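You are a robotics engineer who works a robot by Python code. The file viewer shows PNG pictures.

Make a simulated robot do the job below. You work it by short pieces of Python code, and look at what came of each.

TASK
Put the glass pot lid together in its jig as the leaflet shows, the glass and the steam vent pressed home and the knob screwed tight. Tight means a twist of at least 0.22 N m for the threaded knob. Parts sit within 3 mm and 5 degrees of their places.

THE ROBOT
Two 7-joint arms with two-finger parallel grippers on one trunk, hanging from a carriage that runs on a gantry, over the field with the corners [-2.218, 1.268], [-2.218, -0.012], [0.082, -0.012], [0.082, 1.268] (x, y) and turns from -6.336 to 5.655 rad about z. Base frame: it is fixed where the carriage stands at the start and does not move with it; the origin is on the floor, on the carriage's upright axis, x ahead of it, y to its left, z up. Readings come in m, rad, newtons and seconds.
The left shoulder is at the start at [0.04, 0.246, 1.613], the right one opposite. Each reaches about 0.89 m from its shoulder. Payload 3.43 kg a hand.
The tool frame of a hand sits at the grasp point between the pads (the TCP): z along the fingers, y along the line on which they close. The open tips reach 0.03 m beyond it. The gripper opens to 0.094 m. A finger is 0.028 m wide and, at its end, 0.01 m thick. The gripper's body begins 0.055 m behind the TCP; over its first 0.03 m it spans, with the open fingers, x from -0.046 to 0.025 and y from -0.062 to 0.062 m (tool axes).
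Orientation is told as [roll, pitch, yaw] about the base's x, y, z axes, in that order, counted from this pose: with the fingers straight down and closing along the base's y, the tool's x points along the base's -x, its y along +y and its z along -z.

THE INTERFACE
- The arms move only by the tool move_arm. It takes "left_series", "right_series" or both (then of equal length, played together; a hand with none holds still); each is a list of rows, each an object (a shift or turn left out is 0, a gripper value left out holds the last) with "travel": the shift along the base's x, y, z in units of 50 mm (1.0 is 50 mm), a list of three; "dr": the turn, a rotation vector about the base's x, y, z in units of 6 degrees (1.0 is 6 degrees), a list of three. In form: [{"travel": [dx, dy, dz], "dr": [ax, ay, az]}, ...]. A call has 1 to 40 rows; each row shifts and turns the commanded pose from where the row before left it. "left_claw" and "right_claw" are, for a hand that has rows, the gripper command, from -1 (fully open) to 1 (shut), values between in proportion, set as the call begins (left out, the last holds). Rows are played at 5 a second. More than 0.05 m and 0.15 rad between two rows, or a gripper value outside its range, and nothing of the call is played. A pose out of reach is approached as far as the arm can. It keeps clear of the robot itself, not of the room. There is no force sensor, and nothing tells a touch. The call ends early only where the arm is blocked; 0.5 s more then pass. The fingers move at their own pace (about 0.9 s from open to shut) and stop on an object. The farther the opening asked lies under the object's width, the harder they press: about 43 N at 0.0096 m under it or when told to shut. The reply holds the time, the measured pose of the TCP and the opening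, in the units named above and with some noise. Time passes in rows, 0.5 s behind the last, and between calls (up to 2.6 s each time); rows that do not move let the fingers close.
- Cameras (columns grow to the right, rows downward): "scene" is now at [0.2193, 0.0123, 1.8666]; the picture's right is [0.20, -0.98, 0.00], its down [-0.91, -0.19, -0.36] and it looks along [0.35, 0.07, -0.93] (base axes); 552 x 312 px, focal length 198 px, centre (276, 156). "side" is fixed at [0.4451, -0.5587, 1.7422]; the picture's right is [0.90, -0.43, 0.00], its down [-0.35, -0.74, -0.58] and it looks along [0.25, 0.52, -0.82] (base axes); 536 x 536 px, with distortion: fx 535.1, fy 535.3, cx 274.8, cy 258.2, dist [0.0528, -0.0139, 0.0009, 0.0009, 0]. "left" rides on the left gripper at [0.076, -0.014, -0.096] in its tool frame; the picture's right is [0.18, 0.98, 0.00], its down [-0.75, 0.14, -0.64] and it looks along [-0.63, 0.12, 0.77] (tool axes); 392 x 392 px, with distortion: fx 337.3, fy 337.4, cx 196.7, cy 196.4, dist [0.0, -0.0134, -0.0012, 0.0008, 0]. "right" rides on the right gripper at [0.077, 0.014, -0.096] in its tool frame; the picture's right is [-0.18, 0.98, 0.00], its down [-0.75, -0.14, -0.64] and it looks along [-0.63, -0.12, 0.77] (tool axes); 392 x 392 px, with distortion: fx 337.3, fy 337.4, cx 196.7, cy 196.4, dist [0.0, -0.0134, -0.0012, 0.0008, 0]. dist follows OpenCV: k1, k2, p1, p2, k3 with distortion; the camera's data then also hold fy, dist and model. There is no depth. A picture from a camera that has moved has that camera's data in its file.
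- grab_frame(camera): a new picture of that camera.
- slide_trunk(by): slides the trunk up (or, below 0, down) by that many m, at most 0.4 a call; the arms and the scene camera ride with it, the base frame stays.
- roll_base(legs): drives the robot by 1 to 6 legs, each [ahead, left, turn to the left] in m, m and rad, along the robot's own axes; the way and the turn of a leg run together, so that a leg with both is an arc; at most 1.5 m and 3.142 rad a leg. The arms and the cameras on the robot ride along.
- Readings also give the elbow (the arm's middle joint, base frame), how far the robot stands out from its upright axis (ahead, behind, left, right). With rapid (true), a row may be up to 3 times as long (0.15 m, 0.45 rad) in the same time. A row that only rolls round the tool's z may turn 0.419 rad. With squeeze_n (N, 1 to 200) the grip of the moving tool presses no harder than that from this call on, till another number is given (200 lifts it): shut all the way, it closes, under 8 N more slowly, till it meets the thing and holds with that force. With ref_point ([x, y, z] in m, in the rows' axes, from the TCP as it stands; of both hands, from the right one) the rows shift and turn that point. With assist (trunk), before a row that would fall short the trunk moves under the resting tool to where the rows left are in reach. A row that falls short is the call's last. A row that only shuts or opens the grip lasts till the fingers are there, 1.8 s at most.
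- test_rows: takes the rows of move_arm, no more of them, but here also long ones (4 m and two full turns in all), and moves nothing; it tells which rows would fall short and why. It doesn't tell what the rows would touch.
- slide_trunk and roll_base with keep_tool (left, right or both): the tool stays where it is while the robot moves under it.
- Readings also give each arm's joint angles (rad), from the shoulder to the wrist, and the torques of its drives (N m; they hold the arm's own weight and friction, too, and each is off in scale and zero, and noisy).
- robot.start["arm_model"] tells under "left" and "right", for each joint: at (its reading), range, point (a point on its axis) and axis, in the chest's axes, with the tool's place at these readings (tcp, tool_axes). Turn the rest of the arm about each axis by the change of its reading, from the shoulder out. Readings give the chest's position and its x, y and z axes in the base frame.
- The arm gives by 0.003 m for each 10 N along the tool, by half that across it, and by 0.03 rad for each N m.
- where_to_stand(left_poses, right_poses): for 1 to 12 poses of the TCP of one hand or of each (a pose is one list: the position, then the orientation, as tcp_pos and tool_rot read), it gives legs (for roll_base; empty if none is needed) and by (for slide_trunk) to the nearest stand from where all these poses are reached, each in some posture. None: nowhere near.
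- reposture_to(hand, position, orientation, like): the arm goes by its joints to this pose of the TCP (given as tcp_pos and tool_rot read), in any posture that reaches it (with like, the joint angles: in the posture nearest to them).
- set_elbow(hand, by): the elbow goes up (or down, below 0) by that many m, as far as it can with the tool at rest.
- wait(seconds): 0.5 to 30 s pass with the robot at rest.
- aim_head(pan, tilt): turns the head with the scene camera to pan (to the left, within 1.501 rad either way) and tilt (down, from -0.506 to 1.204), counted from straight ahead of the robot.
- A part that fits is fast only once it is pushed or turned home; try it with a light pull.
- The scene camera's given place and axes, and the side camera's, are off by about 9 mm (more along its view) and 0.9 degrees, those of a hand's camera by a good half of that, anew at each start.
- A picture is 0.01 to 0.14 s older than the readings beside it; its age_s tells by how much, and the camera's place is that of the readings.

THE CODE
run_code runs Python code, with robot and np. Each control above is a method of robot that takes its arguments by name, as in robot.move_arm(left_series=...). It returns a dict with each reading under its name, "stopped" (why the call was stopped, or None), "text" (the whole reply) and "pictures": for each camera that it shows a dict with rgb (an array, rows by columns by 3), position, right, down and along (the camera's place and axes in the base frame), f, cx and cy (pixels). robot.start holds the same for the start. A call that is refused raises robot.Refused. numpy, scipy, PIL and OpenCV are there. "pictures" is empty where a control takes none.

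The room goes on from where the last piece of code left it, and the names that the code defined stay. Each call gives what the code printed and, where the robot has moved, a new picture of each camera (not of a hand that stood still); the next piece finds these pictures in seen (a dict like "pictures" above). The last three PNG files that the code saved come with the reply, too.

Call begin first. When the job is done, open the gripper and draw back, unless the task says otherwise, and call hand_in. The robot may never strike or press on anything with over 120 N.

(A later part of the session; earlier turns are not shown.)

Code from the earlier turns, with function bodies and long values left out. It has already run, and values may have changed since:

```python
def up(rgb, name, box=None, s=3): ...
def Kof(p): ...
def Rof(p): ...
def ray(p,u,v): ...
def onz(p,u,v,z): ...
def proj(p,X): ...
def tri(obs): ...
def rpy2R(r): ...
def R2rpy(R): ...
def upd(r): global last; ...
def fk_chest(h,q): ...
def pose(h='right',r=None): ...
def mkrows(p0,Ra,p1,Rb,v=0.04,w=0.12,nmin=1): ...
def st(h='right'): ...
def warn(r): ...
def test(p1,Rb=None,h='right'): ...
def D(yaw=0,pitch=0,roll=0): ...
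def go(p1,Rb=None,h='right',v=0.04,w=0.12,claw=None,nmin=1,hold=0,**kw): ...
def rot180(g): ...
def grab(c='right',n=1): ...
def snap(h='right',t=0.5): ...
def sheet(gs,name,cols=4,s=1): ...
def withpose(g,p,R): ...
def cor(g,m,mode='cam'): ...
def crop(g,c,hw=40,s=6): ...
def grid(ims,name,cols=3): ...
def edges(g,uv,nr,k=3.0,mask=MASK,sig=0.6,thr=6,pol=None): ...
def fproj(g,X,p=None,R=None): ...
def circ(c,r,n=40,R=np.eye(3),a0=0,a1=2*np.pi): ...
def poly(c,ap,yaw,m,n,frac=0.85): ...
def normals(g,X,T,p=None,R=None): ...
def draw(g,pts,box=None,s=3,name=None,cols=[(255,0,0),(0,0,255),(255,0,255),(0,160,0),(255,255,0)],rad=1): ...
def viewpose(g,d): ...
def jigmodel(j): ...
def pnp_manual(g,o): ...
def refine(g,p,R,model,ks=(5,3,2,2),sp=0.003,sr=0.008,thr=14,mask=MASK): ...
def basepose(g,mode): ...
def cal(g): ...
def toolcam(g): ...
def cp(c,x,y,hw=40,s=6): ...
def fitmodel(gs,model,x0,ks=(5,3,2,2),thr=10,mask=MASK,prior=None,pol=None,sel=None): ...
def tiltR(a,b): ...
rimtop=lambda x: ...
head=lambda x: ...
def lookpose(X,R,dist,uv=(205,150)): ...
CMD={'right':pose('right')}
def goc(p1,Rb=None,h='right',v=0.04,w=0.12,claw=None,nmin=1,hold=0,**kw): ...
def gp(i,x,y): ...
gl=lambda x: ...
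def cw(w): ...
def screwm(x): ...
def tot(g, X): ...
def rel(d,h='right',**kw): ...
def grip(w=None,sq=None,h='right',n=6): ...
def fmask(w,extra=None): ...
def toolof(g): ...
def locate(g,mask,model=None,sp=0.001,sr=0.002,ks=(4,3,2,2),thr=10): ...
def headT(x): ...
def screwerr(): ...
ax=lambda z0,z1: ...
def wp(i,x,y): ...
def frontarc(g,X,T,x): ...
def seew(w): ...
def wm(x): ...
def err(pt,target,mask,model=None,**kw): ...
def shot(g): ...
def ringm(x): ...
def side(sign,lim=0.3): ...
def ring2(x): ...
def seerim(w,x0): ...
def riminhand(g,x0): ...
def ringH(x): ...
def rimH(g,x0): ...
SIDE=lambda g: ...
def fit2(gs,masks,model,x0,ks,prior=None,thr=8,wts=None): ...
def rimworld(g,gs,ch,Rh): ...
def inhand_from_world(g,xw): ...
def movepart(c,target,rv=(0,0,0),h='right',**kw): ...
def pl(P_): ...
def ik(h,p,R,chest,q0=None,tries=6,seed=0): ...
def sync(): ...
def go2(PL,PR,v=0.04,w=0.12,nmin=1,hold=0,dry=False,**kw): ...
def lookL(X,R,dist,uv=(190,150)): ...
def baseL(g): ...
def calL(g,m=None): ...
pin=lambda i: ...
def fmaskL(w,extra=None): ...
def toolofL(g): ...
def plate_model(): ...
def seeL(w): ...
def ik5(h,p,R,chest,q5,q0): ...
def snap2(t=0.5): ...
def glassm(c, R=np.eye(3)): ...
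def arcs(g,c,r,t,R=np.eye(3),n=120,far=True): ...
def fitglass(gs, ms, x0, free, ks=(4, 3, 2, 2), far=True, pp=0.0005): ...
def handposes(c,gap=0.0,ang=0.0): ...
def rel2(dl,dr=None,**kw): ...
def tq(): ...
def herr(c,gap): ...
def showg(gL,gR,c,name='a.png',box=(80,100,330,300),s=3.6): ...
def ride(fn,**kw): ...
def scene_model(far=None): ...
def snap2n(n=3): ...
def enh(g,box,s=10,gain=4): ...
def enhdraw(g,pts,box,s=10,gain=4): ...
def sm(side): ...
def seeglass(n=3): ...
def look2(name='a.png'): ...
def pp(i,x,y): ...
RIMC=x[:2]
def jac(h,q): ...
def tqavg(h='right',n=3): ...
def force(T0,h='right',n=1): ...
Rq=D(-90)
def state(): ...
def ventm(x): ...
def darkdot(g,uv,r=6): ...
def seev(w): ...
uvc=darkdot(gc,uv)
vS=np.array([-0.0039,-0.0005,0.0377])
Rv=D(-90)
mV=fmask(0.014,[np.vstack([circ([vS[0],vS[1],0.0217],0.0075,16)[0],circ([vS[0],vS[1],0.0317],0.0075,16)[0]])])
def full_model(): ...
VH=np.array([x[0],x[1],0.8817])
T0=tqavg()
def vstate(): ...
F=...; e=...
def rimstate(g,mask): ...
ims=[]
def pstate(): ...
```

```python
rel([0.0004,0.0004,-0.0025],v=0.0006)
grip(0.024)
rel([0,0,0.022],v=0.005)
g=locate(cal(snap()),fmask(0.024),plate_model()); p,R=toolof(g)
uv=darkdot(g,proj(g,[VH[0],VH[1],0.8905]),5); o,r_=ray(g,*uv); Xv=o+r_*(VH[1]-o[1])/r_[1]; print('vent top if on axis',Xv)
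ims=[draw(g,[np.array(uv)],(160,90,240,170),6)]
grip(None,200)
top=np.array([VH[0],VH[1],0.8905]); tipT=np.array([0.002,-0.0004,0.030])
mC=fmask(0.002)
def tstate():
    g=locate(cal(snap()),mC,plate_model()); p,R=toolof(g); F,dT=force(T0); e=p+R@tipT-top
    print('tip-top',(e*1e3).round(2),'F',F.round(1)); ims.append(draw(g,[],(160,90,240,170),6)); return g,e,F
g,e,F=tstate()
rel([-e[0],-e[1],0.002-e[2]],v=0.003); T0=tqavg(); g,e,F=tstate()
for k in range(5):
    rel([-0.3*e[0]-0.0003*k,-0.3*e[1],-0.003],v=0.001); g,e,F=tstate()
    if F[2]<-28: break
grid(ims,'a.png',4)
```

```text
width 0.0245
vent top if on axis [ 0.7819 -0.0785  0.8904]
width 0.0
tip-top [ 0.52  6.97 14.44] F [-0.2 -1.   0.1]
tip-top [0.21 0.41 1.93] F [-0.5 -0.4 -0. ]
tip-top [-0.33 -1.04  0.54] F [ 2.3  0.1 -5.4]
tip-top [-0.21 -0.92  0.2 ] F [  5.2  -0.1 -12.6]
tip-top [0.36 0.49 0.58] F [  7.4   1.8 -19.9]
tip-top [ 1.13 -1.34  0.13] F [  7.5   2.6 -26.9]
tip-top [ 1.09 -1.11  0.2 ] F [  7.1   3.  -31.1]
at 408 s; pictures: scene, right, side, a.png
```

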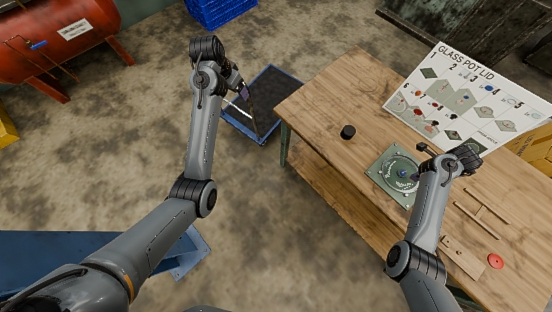

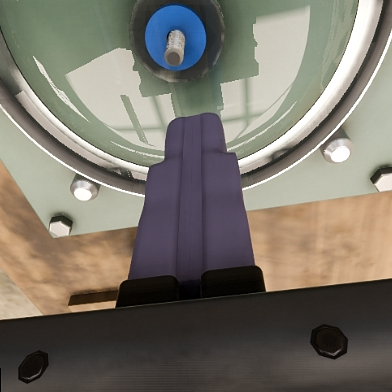

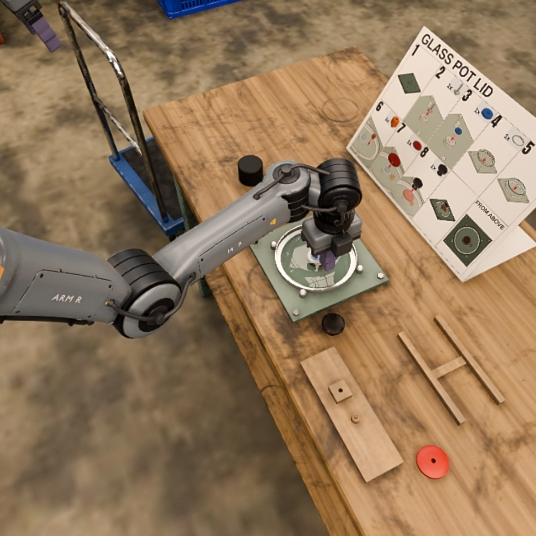

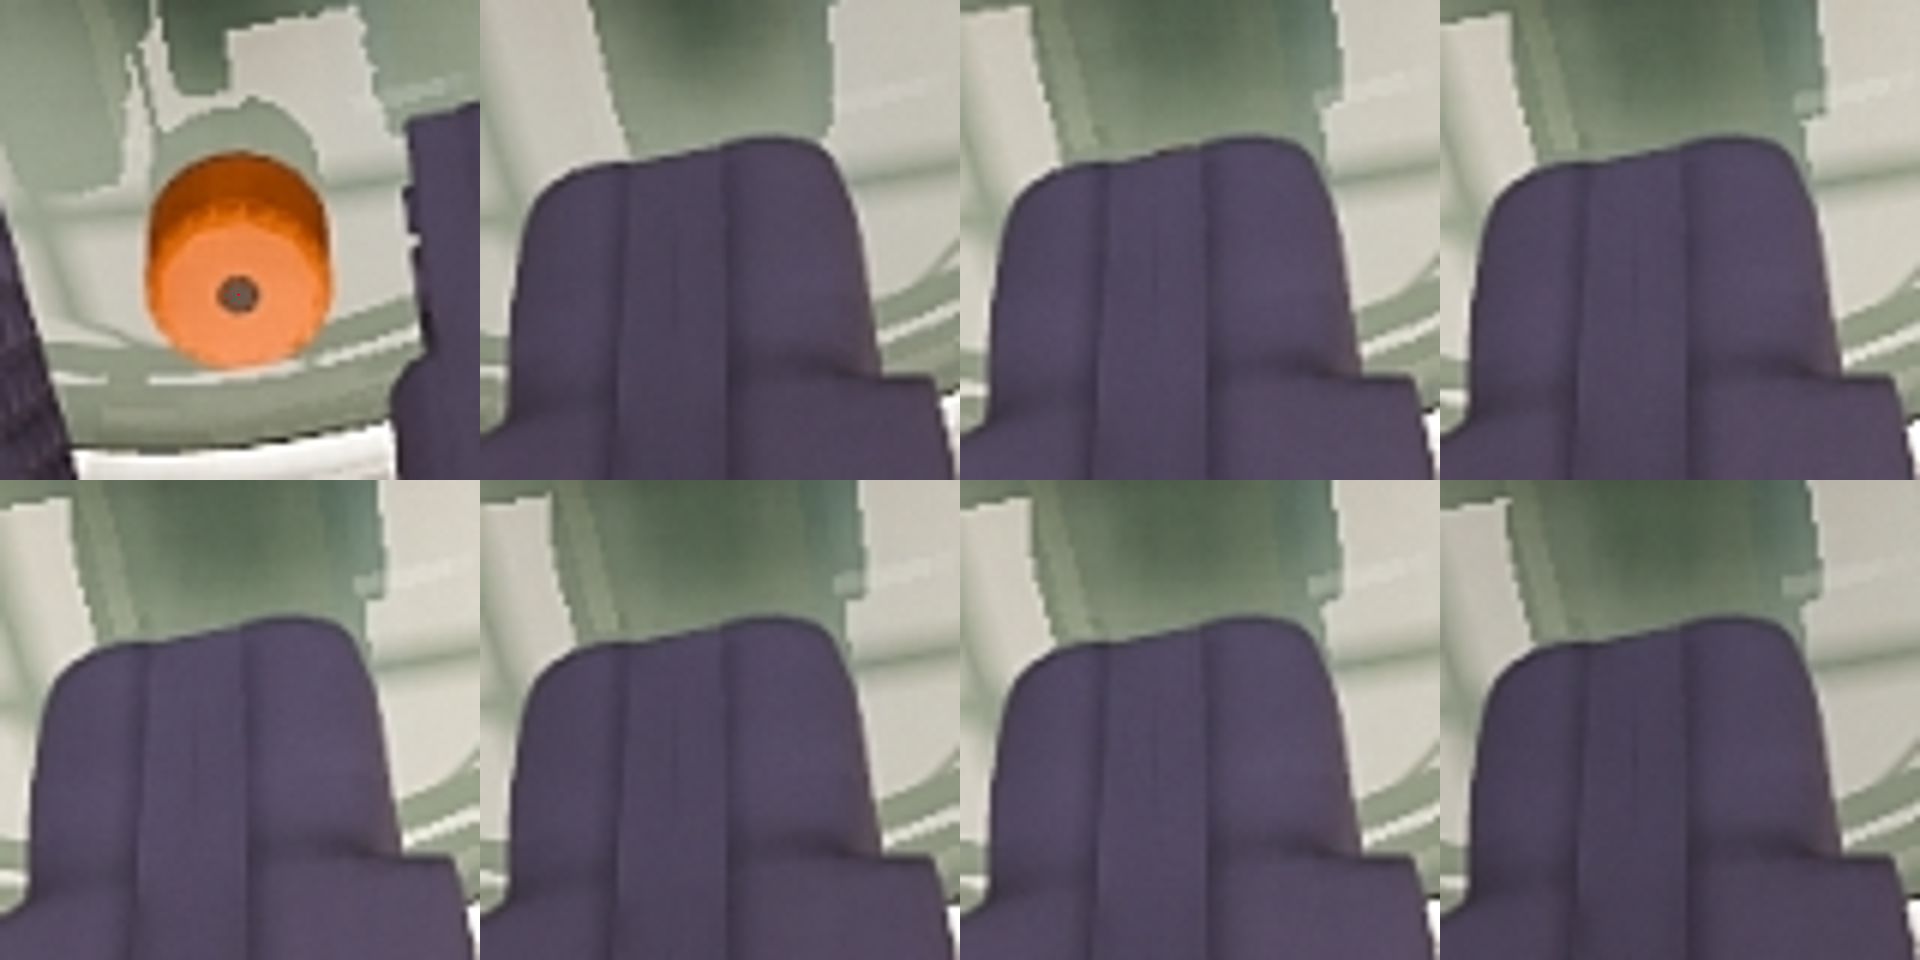

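```python
rel([0.002,0,0.014],v=0.002); rel([0,0,0.012],v=0.004)
grip(0.024)
def seev2(w):
    g=locate(cal(snap()),fmask(w),plate_model()); uv=darkdot(g,proj(g,[VH[0],VH[1],0.8904]),5); X=onz(g,*uv,0.8904); t=tot(g,X)
    print('vent',X,'in tool',(t*1e3).round(2)); return g,X,t,uv
g,X,t,uv=seev2(0.024); vT2=np.array([0.003,-0.0005,0.0245])
rel(Rv@(t-vT2),v=0.003); g,X,t,uv=seev2(0.024)
if abs(t[1]-vT2[1])>0.0005 or abs(t[2]-vT2[2])>0.001:
    rel(0.8*Rv@(t-vT2),v=0.002); g,X,t,uv=seev2(0.024)
T0=tqavg(n=4)
vS=t+[0,0,0.016]; mV=fmask(0.014,[np.vstack([circ(t,0.0075,16)[0],circ(t+[0,0,0.01],0.0075,16)[0]])])
grip(None,20,n=8); ims=[]
g=pstate()
rel([0,0,0.0028],v=0.0006); g=pstate()
grid(ims,'a.png',1)
```

```text
width 0.024
vent [ 0.782  -0.0799  0.8904] in tool [ 1.5   1.25 42.18]
vent [ 0.7818 -0.0789  0.8904] in tool [ 2.48 -0.62 23.97]
width 0.0126
stem [ 0.13  0.2  -6.87] F [-0.  -0.1 -0.3] rim centre lift mm [0.87 1.68]
stem [-0.23 -0.31 -4.96] F [0.  0.  0.9] rim centre lift mm [-0.21 -0.02]
at 424 s; pictures: scene, right, side, a.png
```

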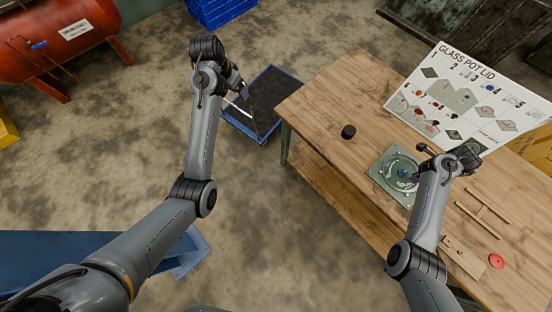

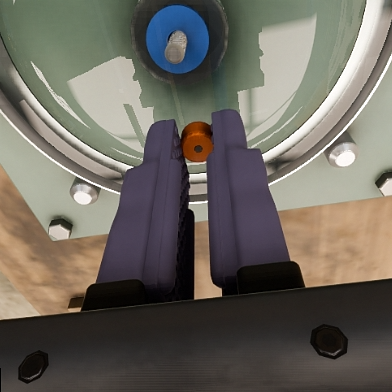

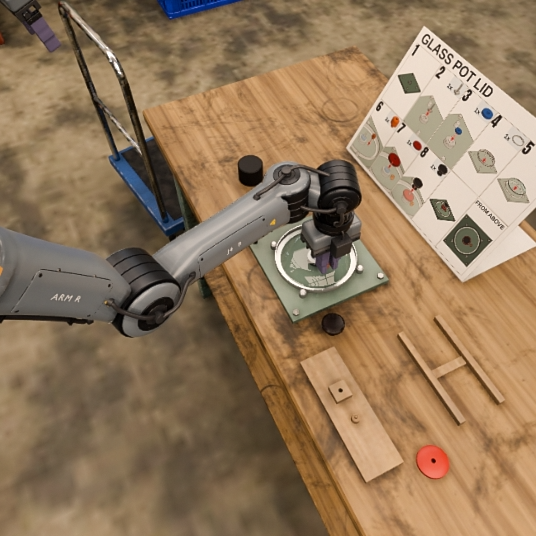

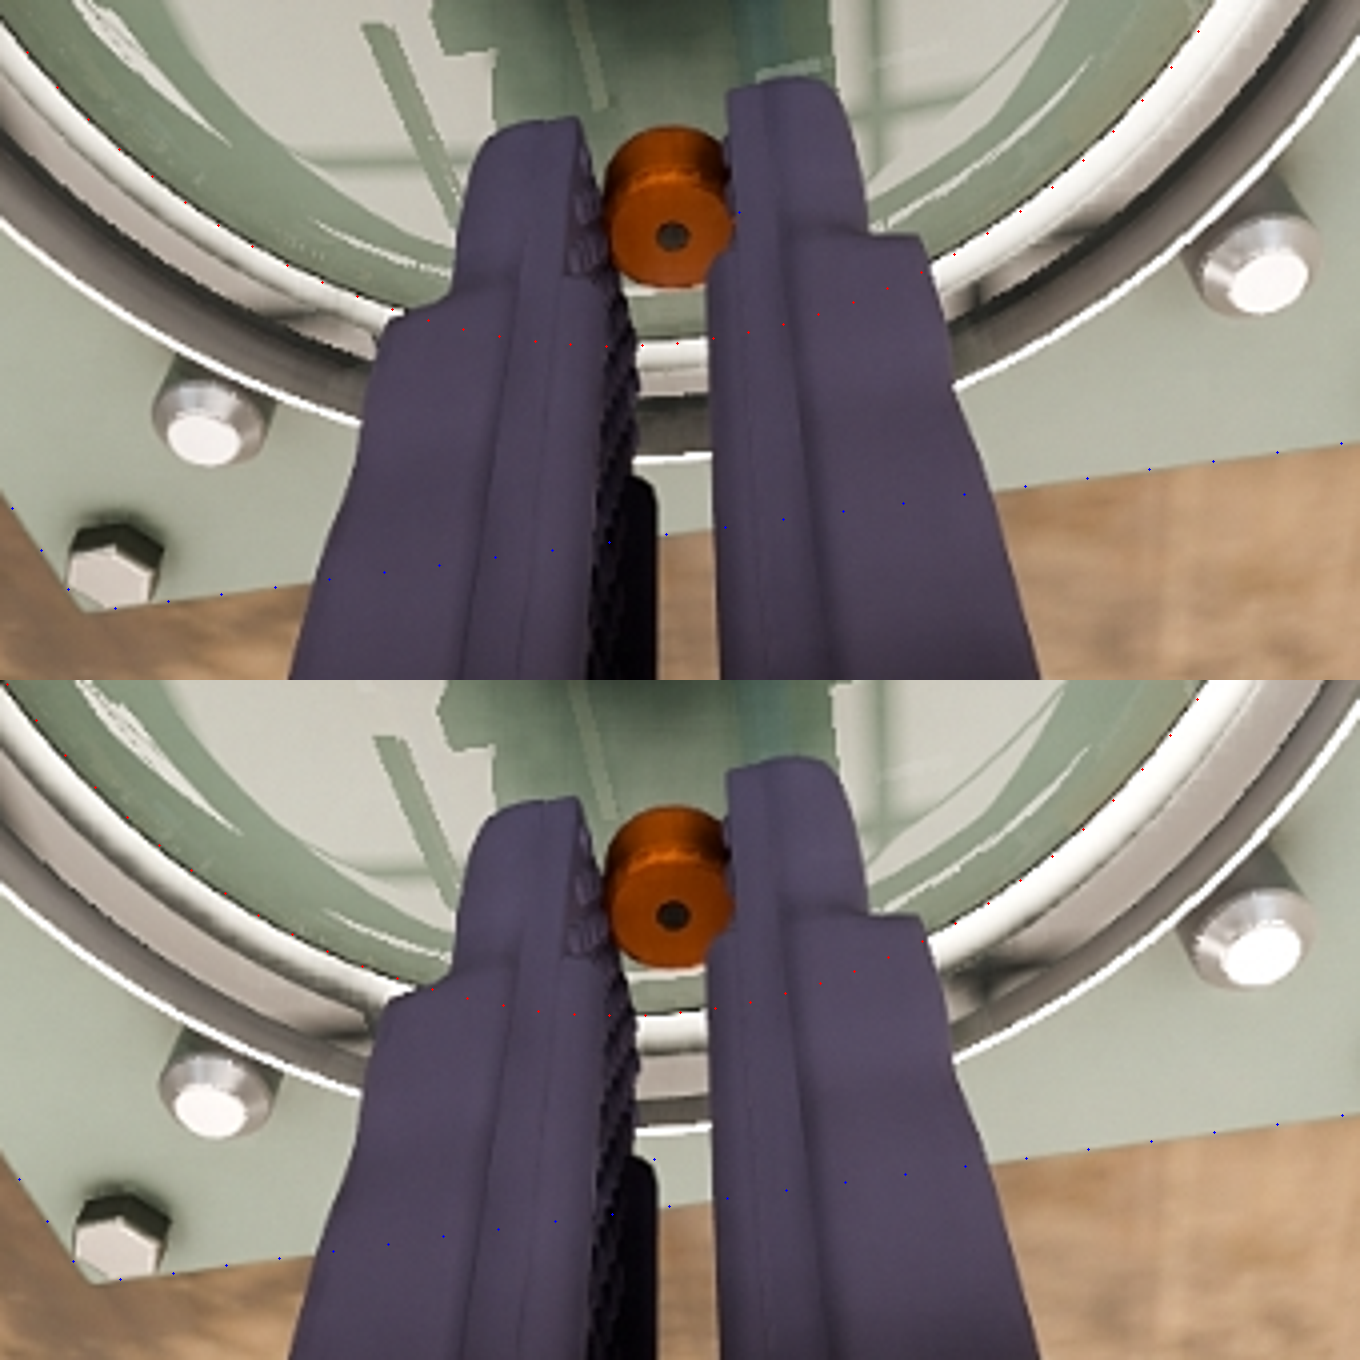

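```python
gA=g
def rimtopfit(g,mask):
    def m(x): return circ([RIMC[0],RIMC[1],0.8737+x[0]],0.0805,200,tiltR(x[1],0))
    return m
rel([0,0,0.002],v=0.0006); ims=[]; gB=pstate()
grid([draw(g_,[fproj(g_,circ([*RIMC,0.8633],0.0697,96)[0]),fproj(g_,circ([*RIMC,0.8737],0.0805,96)[0])],(0,0,392,260),3.6) for g_ in (gA,gB)],'a.png',1)
gs=SIDE(grab('side')); draw(gs,[],(260,205,380,315),8,'b.png')
```

```text
stem [ 0.01 -1.26 -1.74] F [ 0.1 -0.3  1.2] rim centre lift mm [1.31 0.95]
at 427 s; pictures: scene, right, side, a.png, b.png
```

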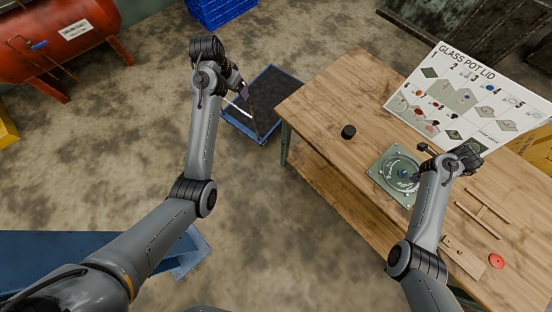

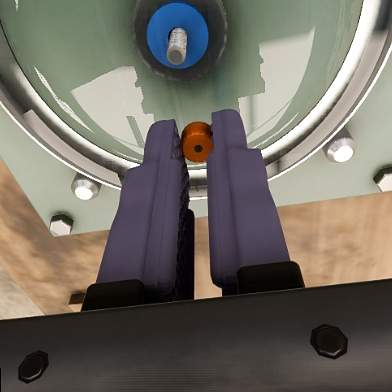

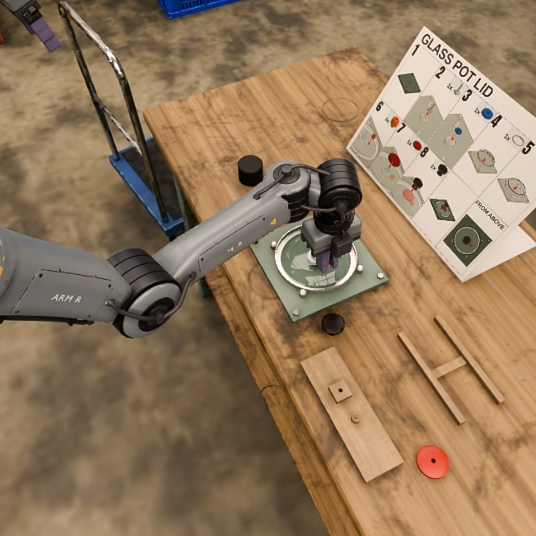

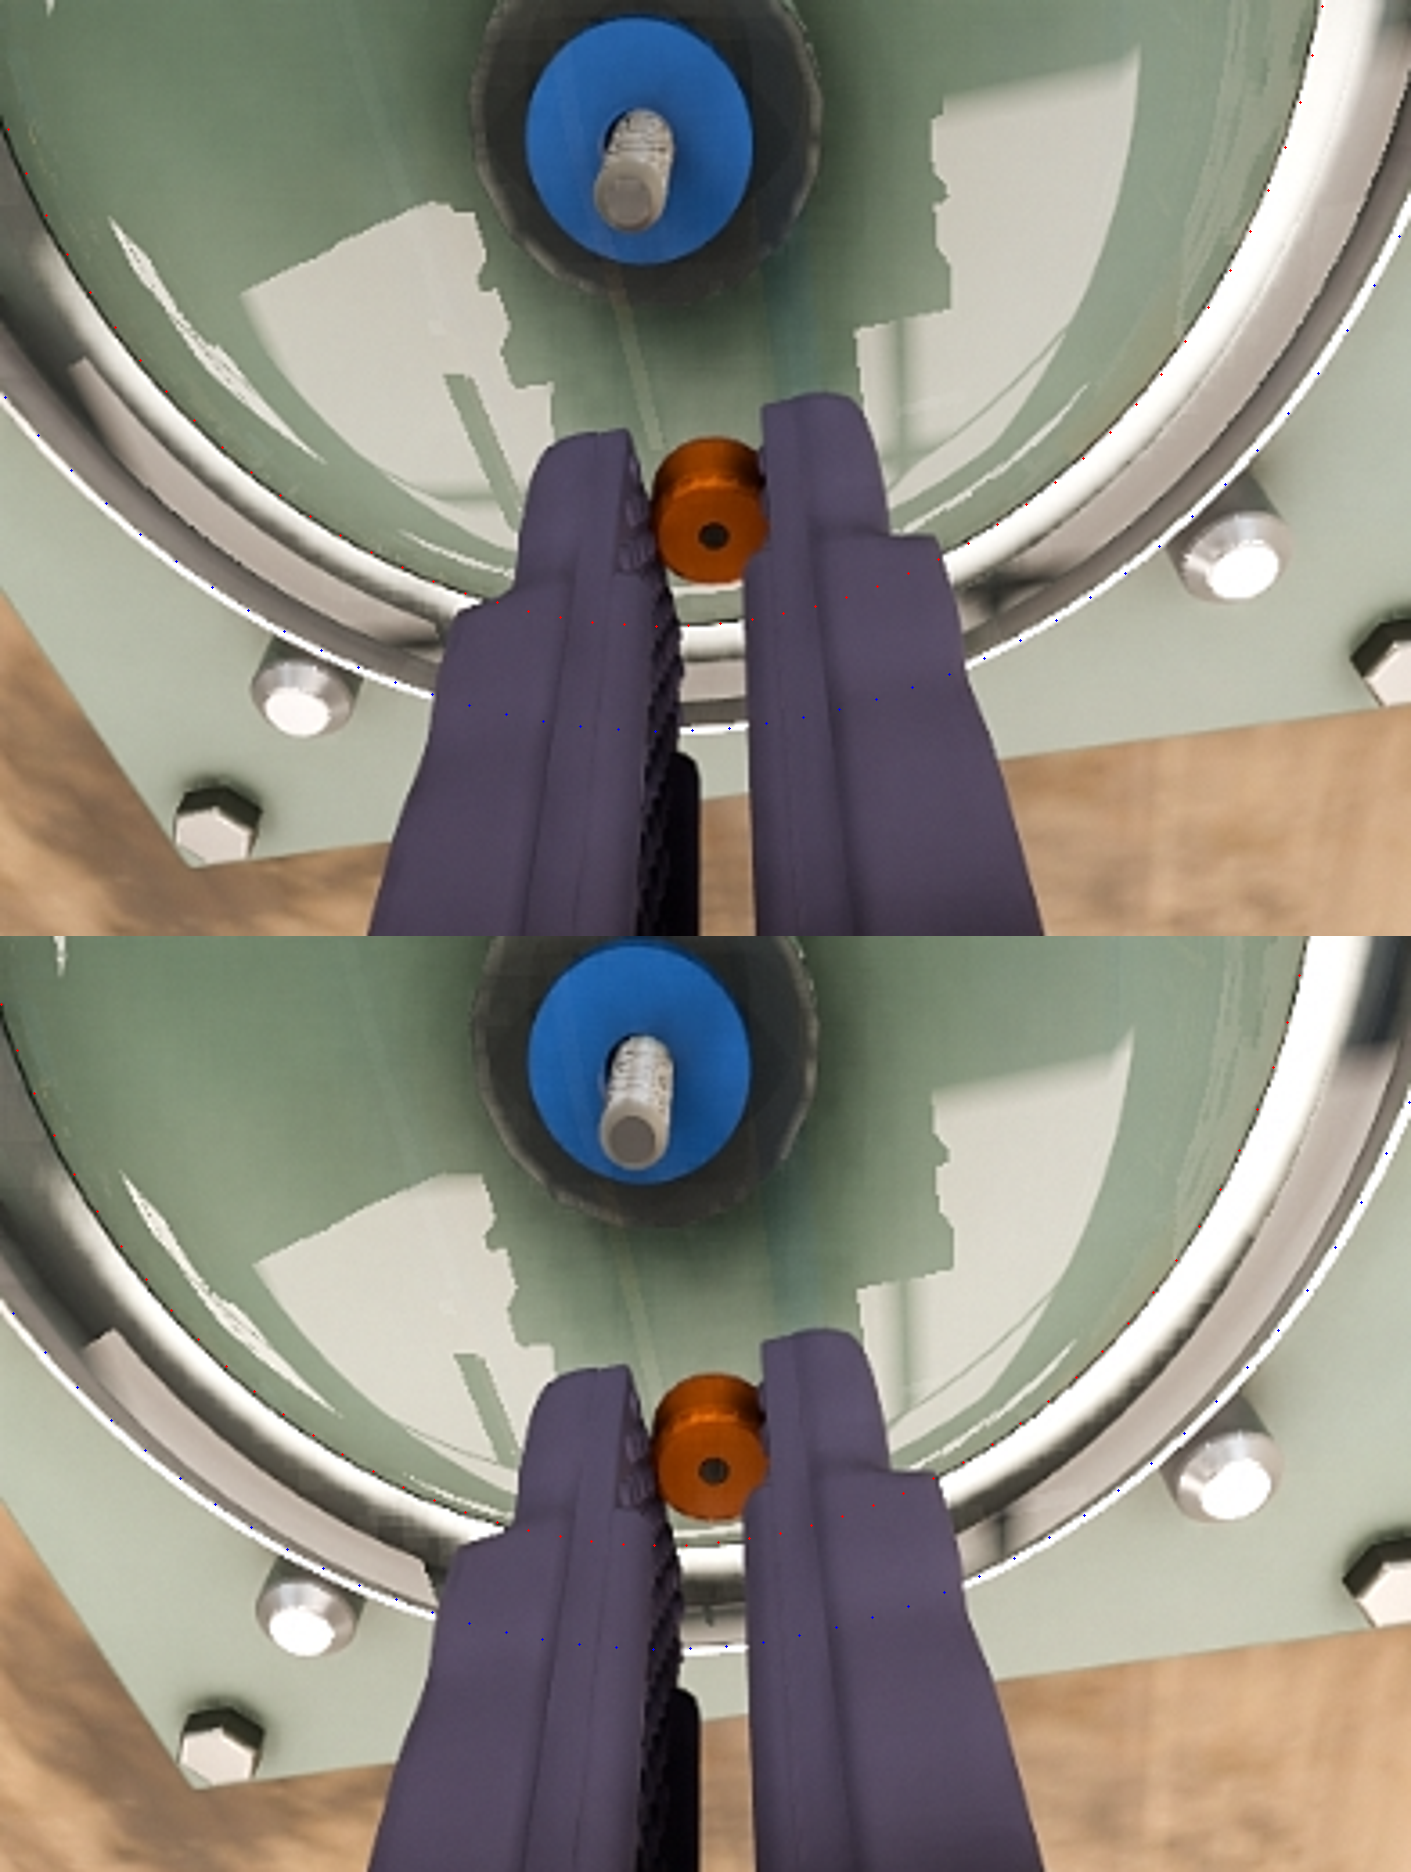

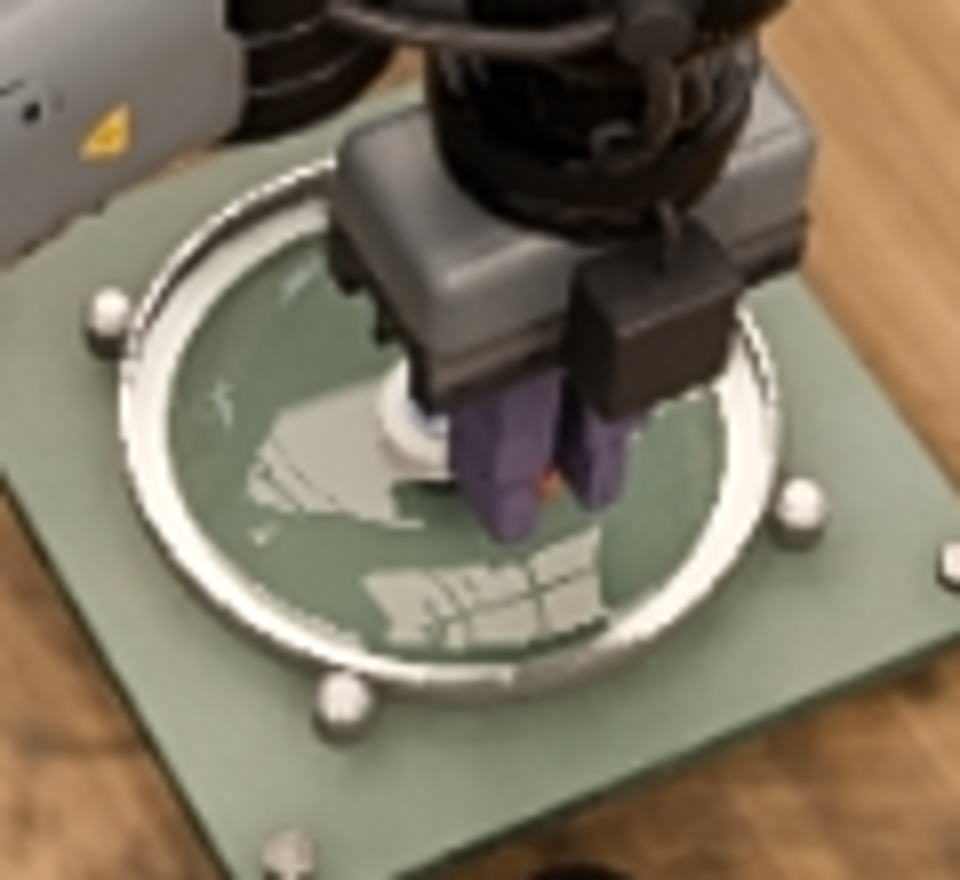

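```python
ims=[]
rel([0,0.001,-0.0052],v=0.0006); g=pstate()
grip(0.03)
rel([0,0,0.03],v=0.006)
ctr=np.array([0.7817,-0.0405,0.8821+0.03])
goc(CMD['right'][0]+[0,0.039,0],Rq,claw=cw(0.04),v=0.01)
g=locate(cal(snap()),fmask(0.04),plate_model()); p,R=toolof(g); print((p-ctr)*1e3)
rel(ctr+[0,0,0.002]-p,v=0.006)
T0=tqavg(); ims=[]
def state():
    g=locate(cal(snap()),fmask(0.04),plate_model()); p,R=toolof(g); F,dT=force(T0)
    print('tcp-ctr',((p-ctr)*1e3).round(1),'cmd',((CMD['right'][0]-ctr)*1e3).round(1),'F',F.round(1),'dT',dT.round(1)); ims.append(draw(g,[],(150,90,250,190),4.5)); return g,p,F
g,p,F=state()
for k in range(5):
    if not rel([-0.0012-0.00008*F[0],-0.00008*F[1],-0.005],v=0.001): break
    g,p,F=state()
    if F[2]<-52: break
grid(ims,'a.png',3)
```

```text
stem [ 0.2  -0.26 -7.  ] F [ 0.1  3.1 -0.5] rim centre lift mm [0.08 0.01]
width 0.0297
[ 0.4577 -0.1653 32.6005]
tcp-ctr [ 0.4 -0.3  1.5] cmd [ 2.7 -2.   2.7] F [-0.5  0.1  0.3] dT [-0.2 -0.3  0.2  0.2 -0.  -0.1  0. ]
tcp-ctr [ 0.2 -1.2 -0.3] cmd [ 1.6 -2.  -2.3] F [ 0.5  1.8 -5.3] dT [-2.2 -2.  -0.4 -1.3 -0.1  0.  -0. ]
tcp-ctr [ 0.2 -1.  -0.1] cmd [ 0.3 -2.2 -7.3] F [  5.5   2.7 -19.2] dT [-6.9 -3.5  0.1 -5.1 -0.2  0.9  0.1]
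tcp-ctr [ 0.3 -1.1 -0.1] cmd [ -1.3  -2.4 -12.3] F [  6.1   5.  -26.6] dT [-10.   -5.9   0.   -7.1  -0.4   0.9   0.1]
tcp-ctr [ 0.2 -1.  -0.1] cmd [ -3.   -2.8 -17.3] F [  7.7   4.6 -38.1] dT [-15.4  -7.1   0.2 -10.7  -0.4   1.2   0.1]
tcp-ctr [ 0.3 -1.1 -0.1] cmd [ -4.8  -3.2 -22.3] F [  8.7   3.6 -47.1] dT [-19.8  -7.9   0.7 -13.6  -0.3   1.4   0.1]
at 451 s; pictures: scene, right, left, side, a.png
```

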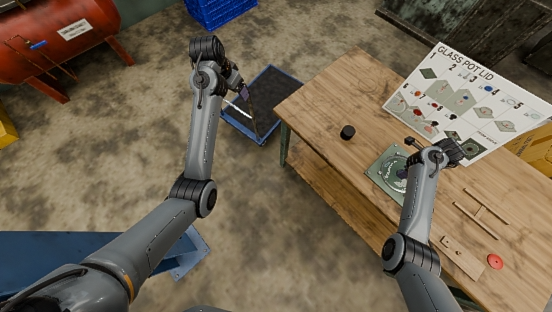

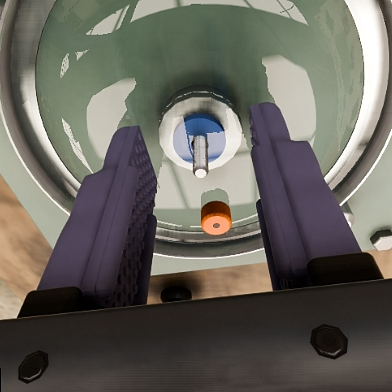

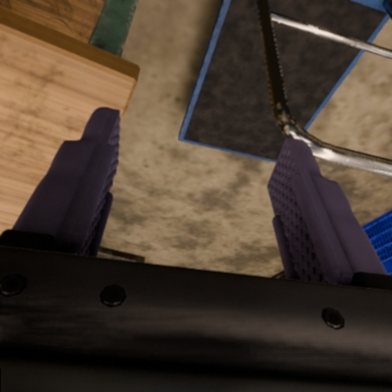

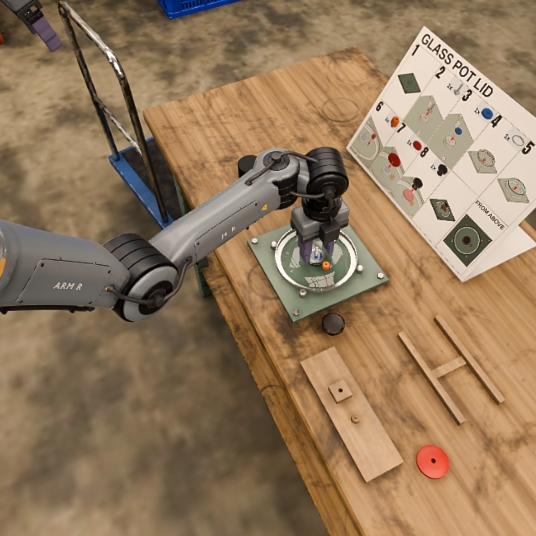

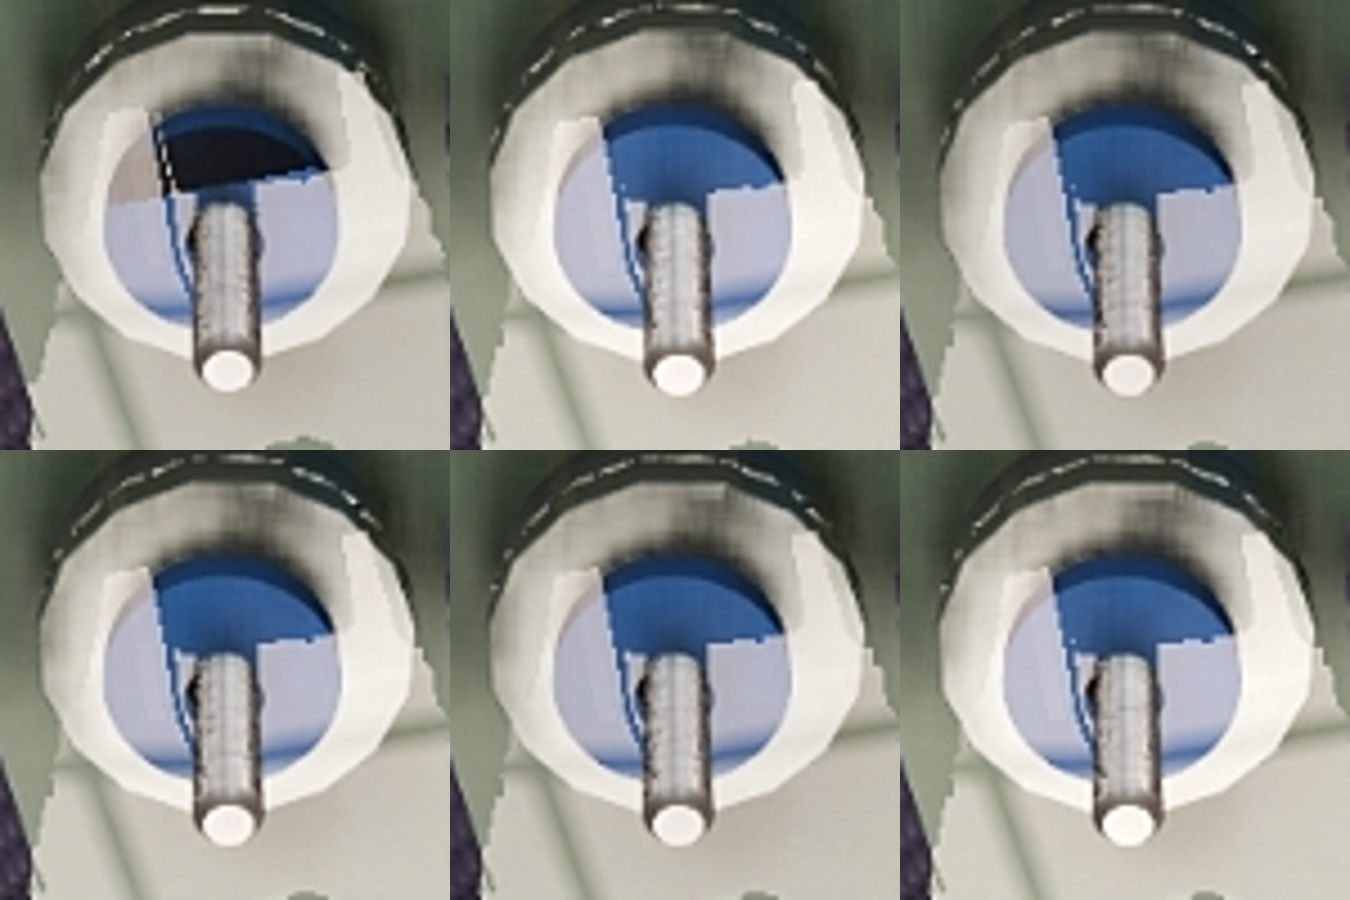

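```python
import inspect
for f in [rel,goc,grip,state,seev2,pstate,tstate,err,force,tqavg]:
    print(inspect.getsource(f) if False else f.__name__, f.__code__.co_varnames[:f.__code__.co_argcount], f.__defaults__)
print(CMD['right'][0]-ctr if isinstance(CMD['right'],(list,tuple)) else CMD['right'])
r=rel([0.0075,0.001,0.025],v=0.002)
print(pose('right'))
```

```text
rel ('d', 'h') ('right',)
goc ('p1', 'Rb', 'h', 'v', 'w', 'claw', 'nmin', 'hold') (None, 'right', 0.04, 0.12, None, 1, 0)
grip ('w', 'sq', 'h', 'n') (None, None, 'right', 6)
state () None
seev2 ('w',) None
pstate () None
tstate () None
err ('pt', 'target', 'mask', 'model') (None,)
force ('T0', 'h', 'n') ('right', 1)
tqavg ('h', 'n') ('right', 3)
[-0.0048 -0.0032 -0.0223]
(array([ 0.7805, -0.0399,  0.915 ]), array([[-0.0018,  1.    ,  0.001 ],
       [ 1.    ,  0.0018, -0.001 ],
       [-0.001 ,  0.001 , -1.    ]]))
at 454 s; pictures: scene, right, left, side
```

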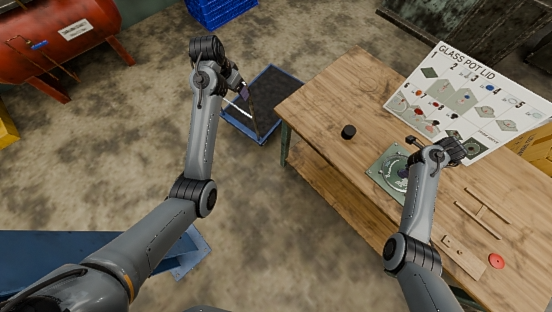

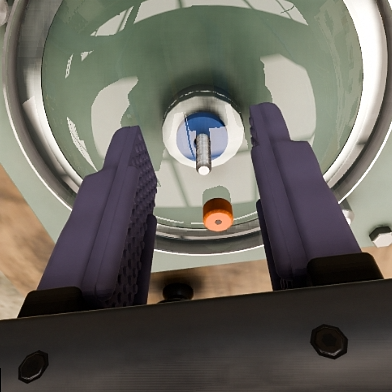

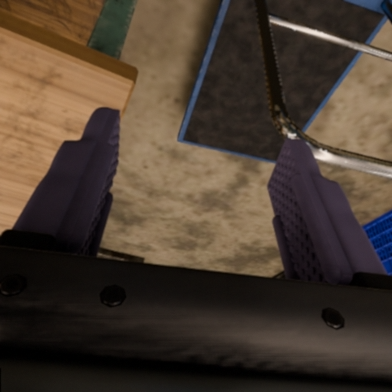

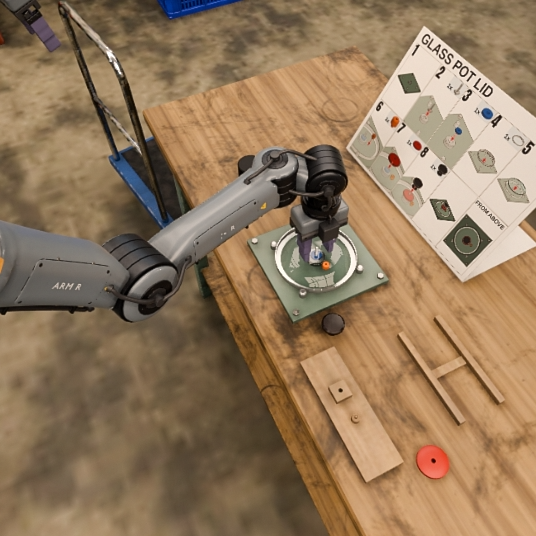

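```python
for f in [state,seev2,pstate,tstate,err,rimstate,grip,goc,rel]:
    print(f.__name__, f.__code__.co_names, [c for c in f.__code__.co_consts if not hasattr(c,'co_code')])
r=rel([0,0,0.03],v=0.02)
print(pose('right'), vT2, VH)
```

```text
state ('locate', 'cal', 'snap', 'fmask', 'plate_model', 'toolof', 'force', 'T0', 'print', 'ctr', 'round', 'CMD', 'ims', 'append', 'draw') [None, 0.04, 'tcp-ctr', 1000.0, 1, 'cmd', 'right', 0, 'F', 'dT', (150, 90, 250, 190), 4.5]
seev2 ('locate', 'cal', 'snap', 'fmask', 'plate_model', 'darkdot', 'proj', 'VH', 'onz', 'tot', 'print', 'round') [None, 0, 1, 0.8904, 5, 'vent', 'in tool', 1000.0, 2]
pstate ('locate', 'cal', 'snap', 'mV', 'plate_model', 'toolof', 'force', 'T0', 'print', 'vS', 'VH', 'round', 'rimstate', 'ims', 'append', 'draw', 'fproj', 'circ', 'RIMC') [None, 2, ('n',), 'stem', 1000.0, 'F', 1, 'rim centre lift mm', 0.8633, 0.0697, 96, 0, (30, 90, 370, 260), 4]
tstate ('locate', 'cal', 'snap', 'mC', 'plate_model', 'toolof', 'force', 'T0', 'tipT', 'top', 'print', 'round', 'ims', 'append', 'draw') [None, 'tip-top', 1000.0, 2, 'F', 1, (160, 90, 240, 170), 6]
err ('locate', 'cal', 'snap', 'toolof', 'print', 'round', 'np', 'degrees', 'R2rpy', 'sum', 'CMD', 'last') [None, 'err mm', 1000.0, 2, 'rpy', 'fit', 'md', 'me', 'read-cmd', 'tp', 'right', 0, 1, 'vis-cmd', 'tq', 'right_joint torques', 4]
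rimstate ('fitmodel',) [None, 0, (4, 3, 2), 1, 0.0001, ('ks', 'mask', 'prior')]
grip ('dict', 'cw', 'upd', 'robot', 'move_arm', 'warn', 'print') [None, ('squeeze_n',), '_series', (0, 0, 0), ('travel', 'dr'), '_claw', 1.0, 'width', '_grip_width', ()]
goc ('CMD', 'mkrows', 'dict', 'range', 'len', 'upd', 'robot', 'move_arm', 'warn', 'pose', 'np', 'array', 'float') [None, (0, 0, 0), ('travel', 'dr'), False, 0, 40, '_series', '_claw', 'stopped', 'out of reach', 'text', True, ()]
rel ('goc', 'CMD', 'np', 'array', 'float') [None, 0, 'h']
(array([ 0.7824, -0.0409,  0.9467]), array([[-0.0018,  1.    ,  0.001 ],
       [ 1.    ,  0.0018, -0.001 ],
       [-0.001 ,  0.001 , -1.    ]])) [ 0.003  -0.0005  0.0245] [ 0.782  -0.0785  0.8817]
at 455 s; pictures: scene, right, side
```

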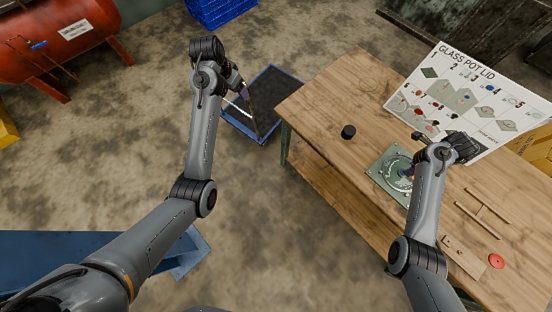

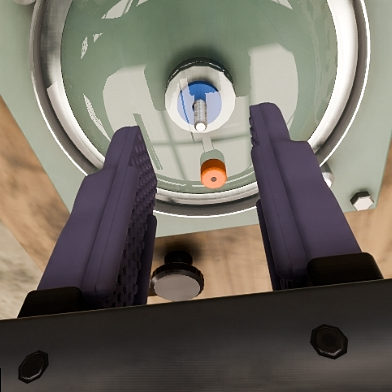

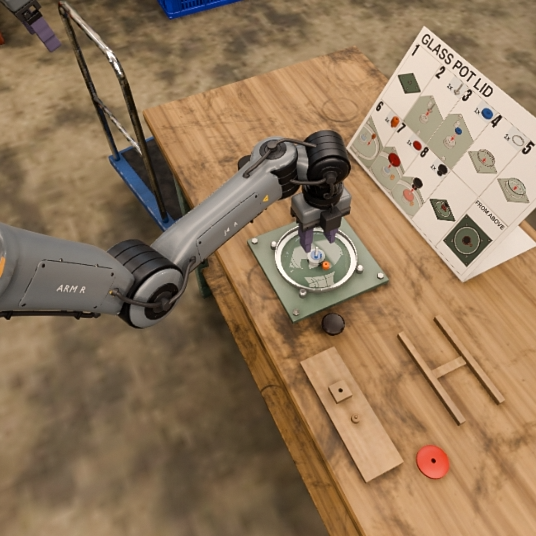

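```python
Rv=D(-90)
vtop=np.array([0.7820,-0.0785,0.8904])
pg=vtop-Rv@vT2
print(pg)
goc(pg+[0,0,0.02],Rv,v=0.03,claw=cw(0.024))
grip(0.024,n=3)
out=seev2(0.024)
print(type(out), [type(o) for o in out] if isinstance(out,tuple) else '')
print(mV.shape, vS)
```

```text
[ 0.7825 -0.0815  0.9149]
width 0.0234
vent [ 0.7831 -0.0792  0.8904] in tool [ 0.91  3.11 47.21]
<class 'tuple'> [<class 'dict'>, <class 'numpy.ndarray'>, <class 'numpy.ndarray'>, <class 'tuple'>]
(392, 392) [ 0.0025 -0.0006  0.04  ]
at 457 s; pictures: scene, right, side
```

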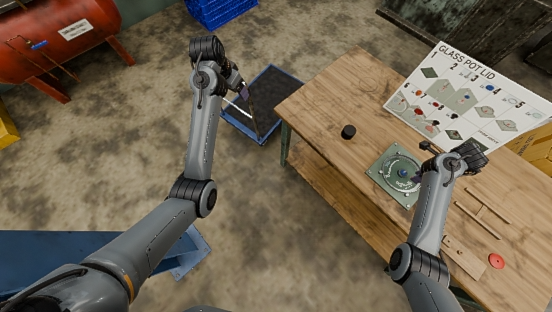

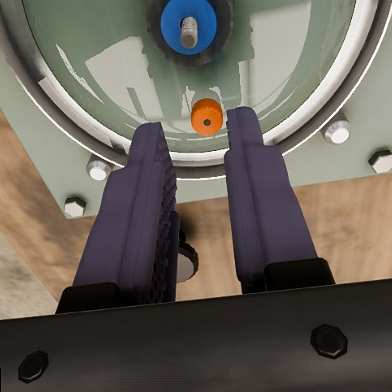

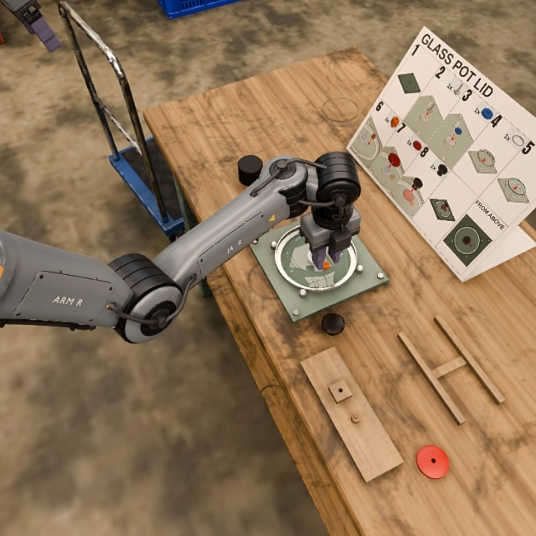

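```python
cur=out[2]
print(cur)
d=Rv@(cur-vT2)
rel([d[0],d[1],d[2]+0.008],v=0.015)
out=seev2(0.024)
d=Rv@(out[2]-vT2); print(d)
rel(d,v=0.008)
out=seev2(0.024)
```

```text
[0.0009 0.0031 0.0472]
vent [ 0.7821 -0.0803  0.8904] in tool [ 3.25 -0.26 29.7 ]
[ 0.0002  0.0002 -0.0052]
vent [ 0.7824 -0.0786  0.8904] in tool [ 2.88 -0.53 24.28]
at 460 s; pictures: scene, right, side
```

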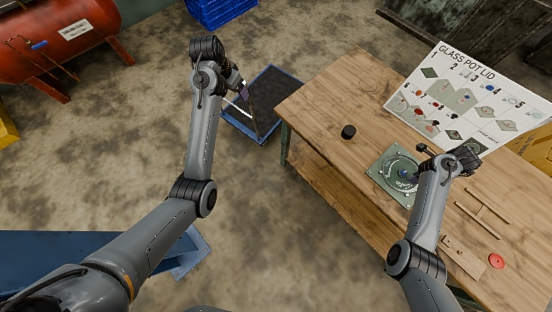

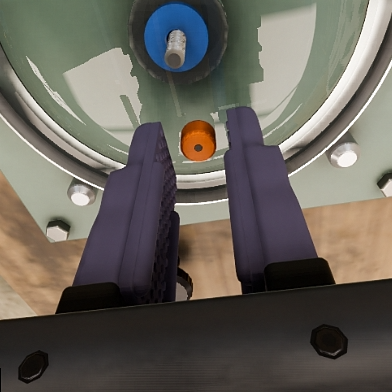

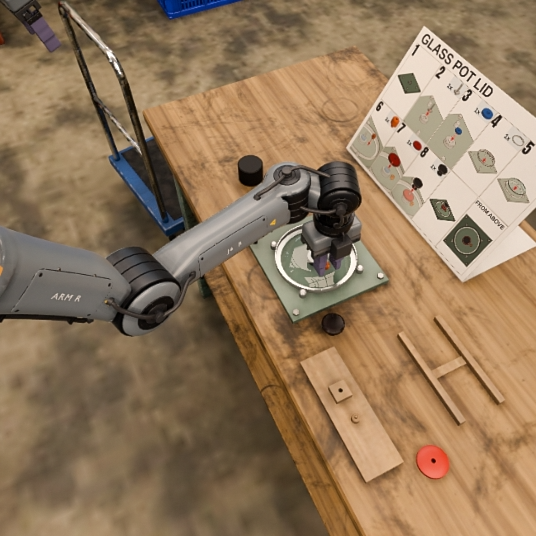

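```python
T0=tqavg()
grip(None,20,n=8)
ims=[]
pstate()
P0=CMD['right'][0].copy()
rel([0,0,0.003],v=0.003); pstate()
rel([0,0,0.002],v=0.003); pstate()
grid(ims,'pull.png',1)
```

```text
width 0.0125
stem [-0.18 -1.65 -7.37] F [-0.3 -0.1  0.1] rim centre lift mm [-0.23 -0.03]
stem [-0.02 -1.18 -4.26] F [-0.1  0.4  2.3] rim centre lift mm [3.03 1.33]
stem [-0.17 -1.34 -2.72] F [-0.1 -0.1  2.2] rim centre lift mm [-0.38  2.02]
at 470 s; pictures: scene, right, side
```

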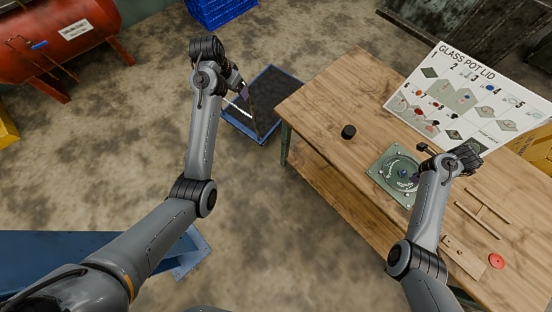

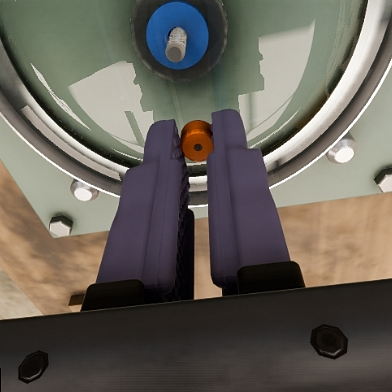

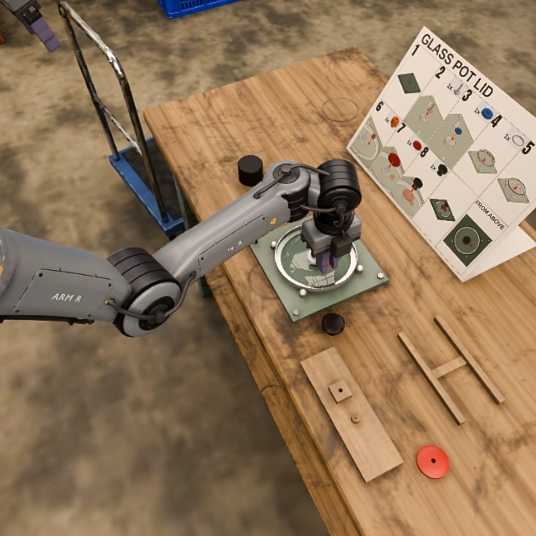

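```python
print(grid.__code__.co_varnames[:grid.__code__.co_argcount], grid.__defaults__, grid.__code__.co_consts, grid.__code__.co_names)
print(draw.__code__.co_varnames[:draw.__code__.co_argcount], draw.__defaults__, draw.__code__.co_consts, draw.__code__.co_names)
print(type(ims[0]), len(ims))
import os; print(os.getcwd(), os.listdir('.')[:50])
```

```text
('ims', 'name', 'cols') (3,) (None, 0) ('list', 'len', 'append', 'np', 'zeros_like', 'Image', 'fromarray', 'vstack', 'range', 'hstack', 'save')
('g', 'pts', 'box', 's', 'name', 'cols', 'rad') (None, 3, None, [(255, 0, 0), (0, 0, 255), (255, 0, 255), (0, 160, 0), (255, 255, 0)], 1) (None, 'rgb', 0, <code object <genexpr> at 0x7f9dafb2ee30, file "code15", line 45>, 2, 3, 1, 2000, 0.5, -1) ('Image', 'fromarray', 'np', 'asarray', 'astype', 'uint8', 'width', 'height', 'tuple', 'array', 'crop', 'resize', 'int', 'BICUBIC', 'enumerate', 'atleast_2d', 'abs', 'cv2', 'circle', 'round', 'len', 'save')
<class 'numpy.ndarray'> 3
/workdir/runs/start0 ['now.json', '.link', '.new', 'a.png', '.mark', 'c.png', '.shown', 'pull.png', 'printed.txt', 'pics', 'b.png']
at 470 s; pictures: none, as the robot has not moved
```

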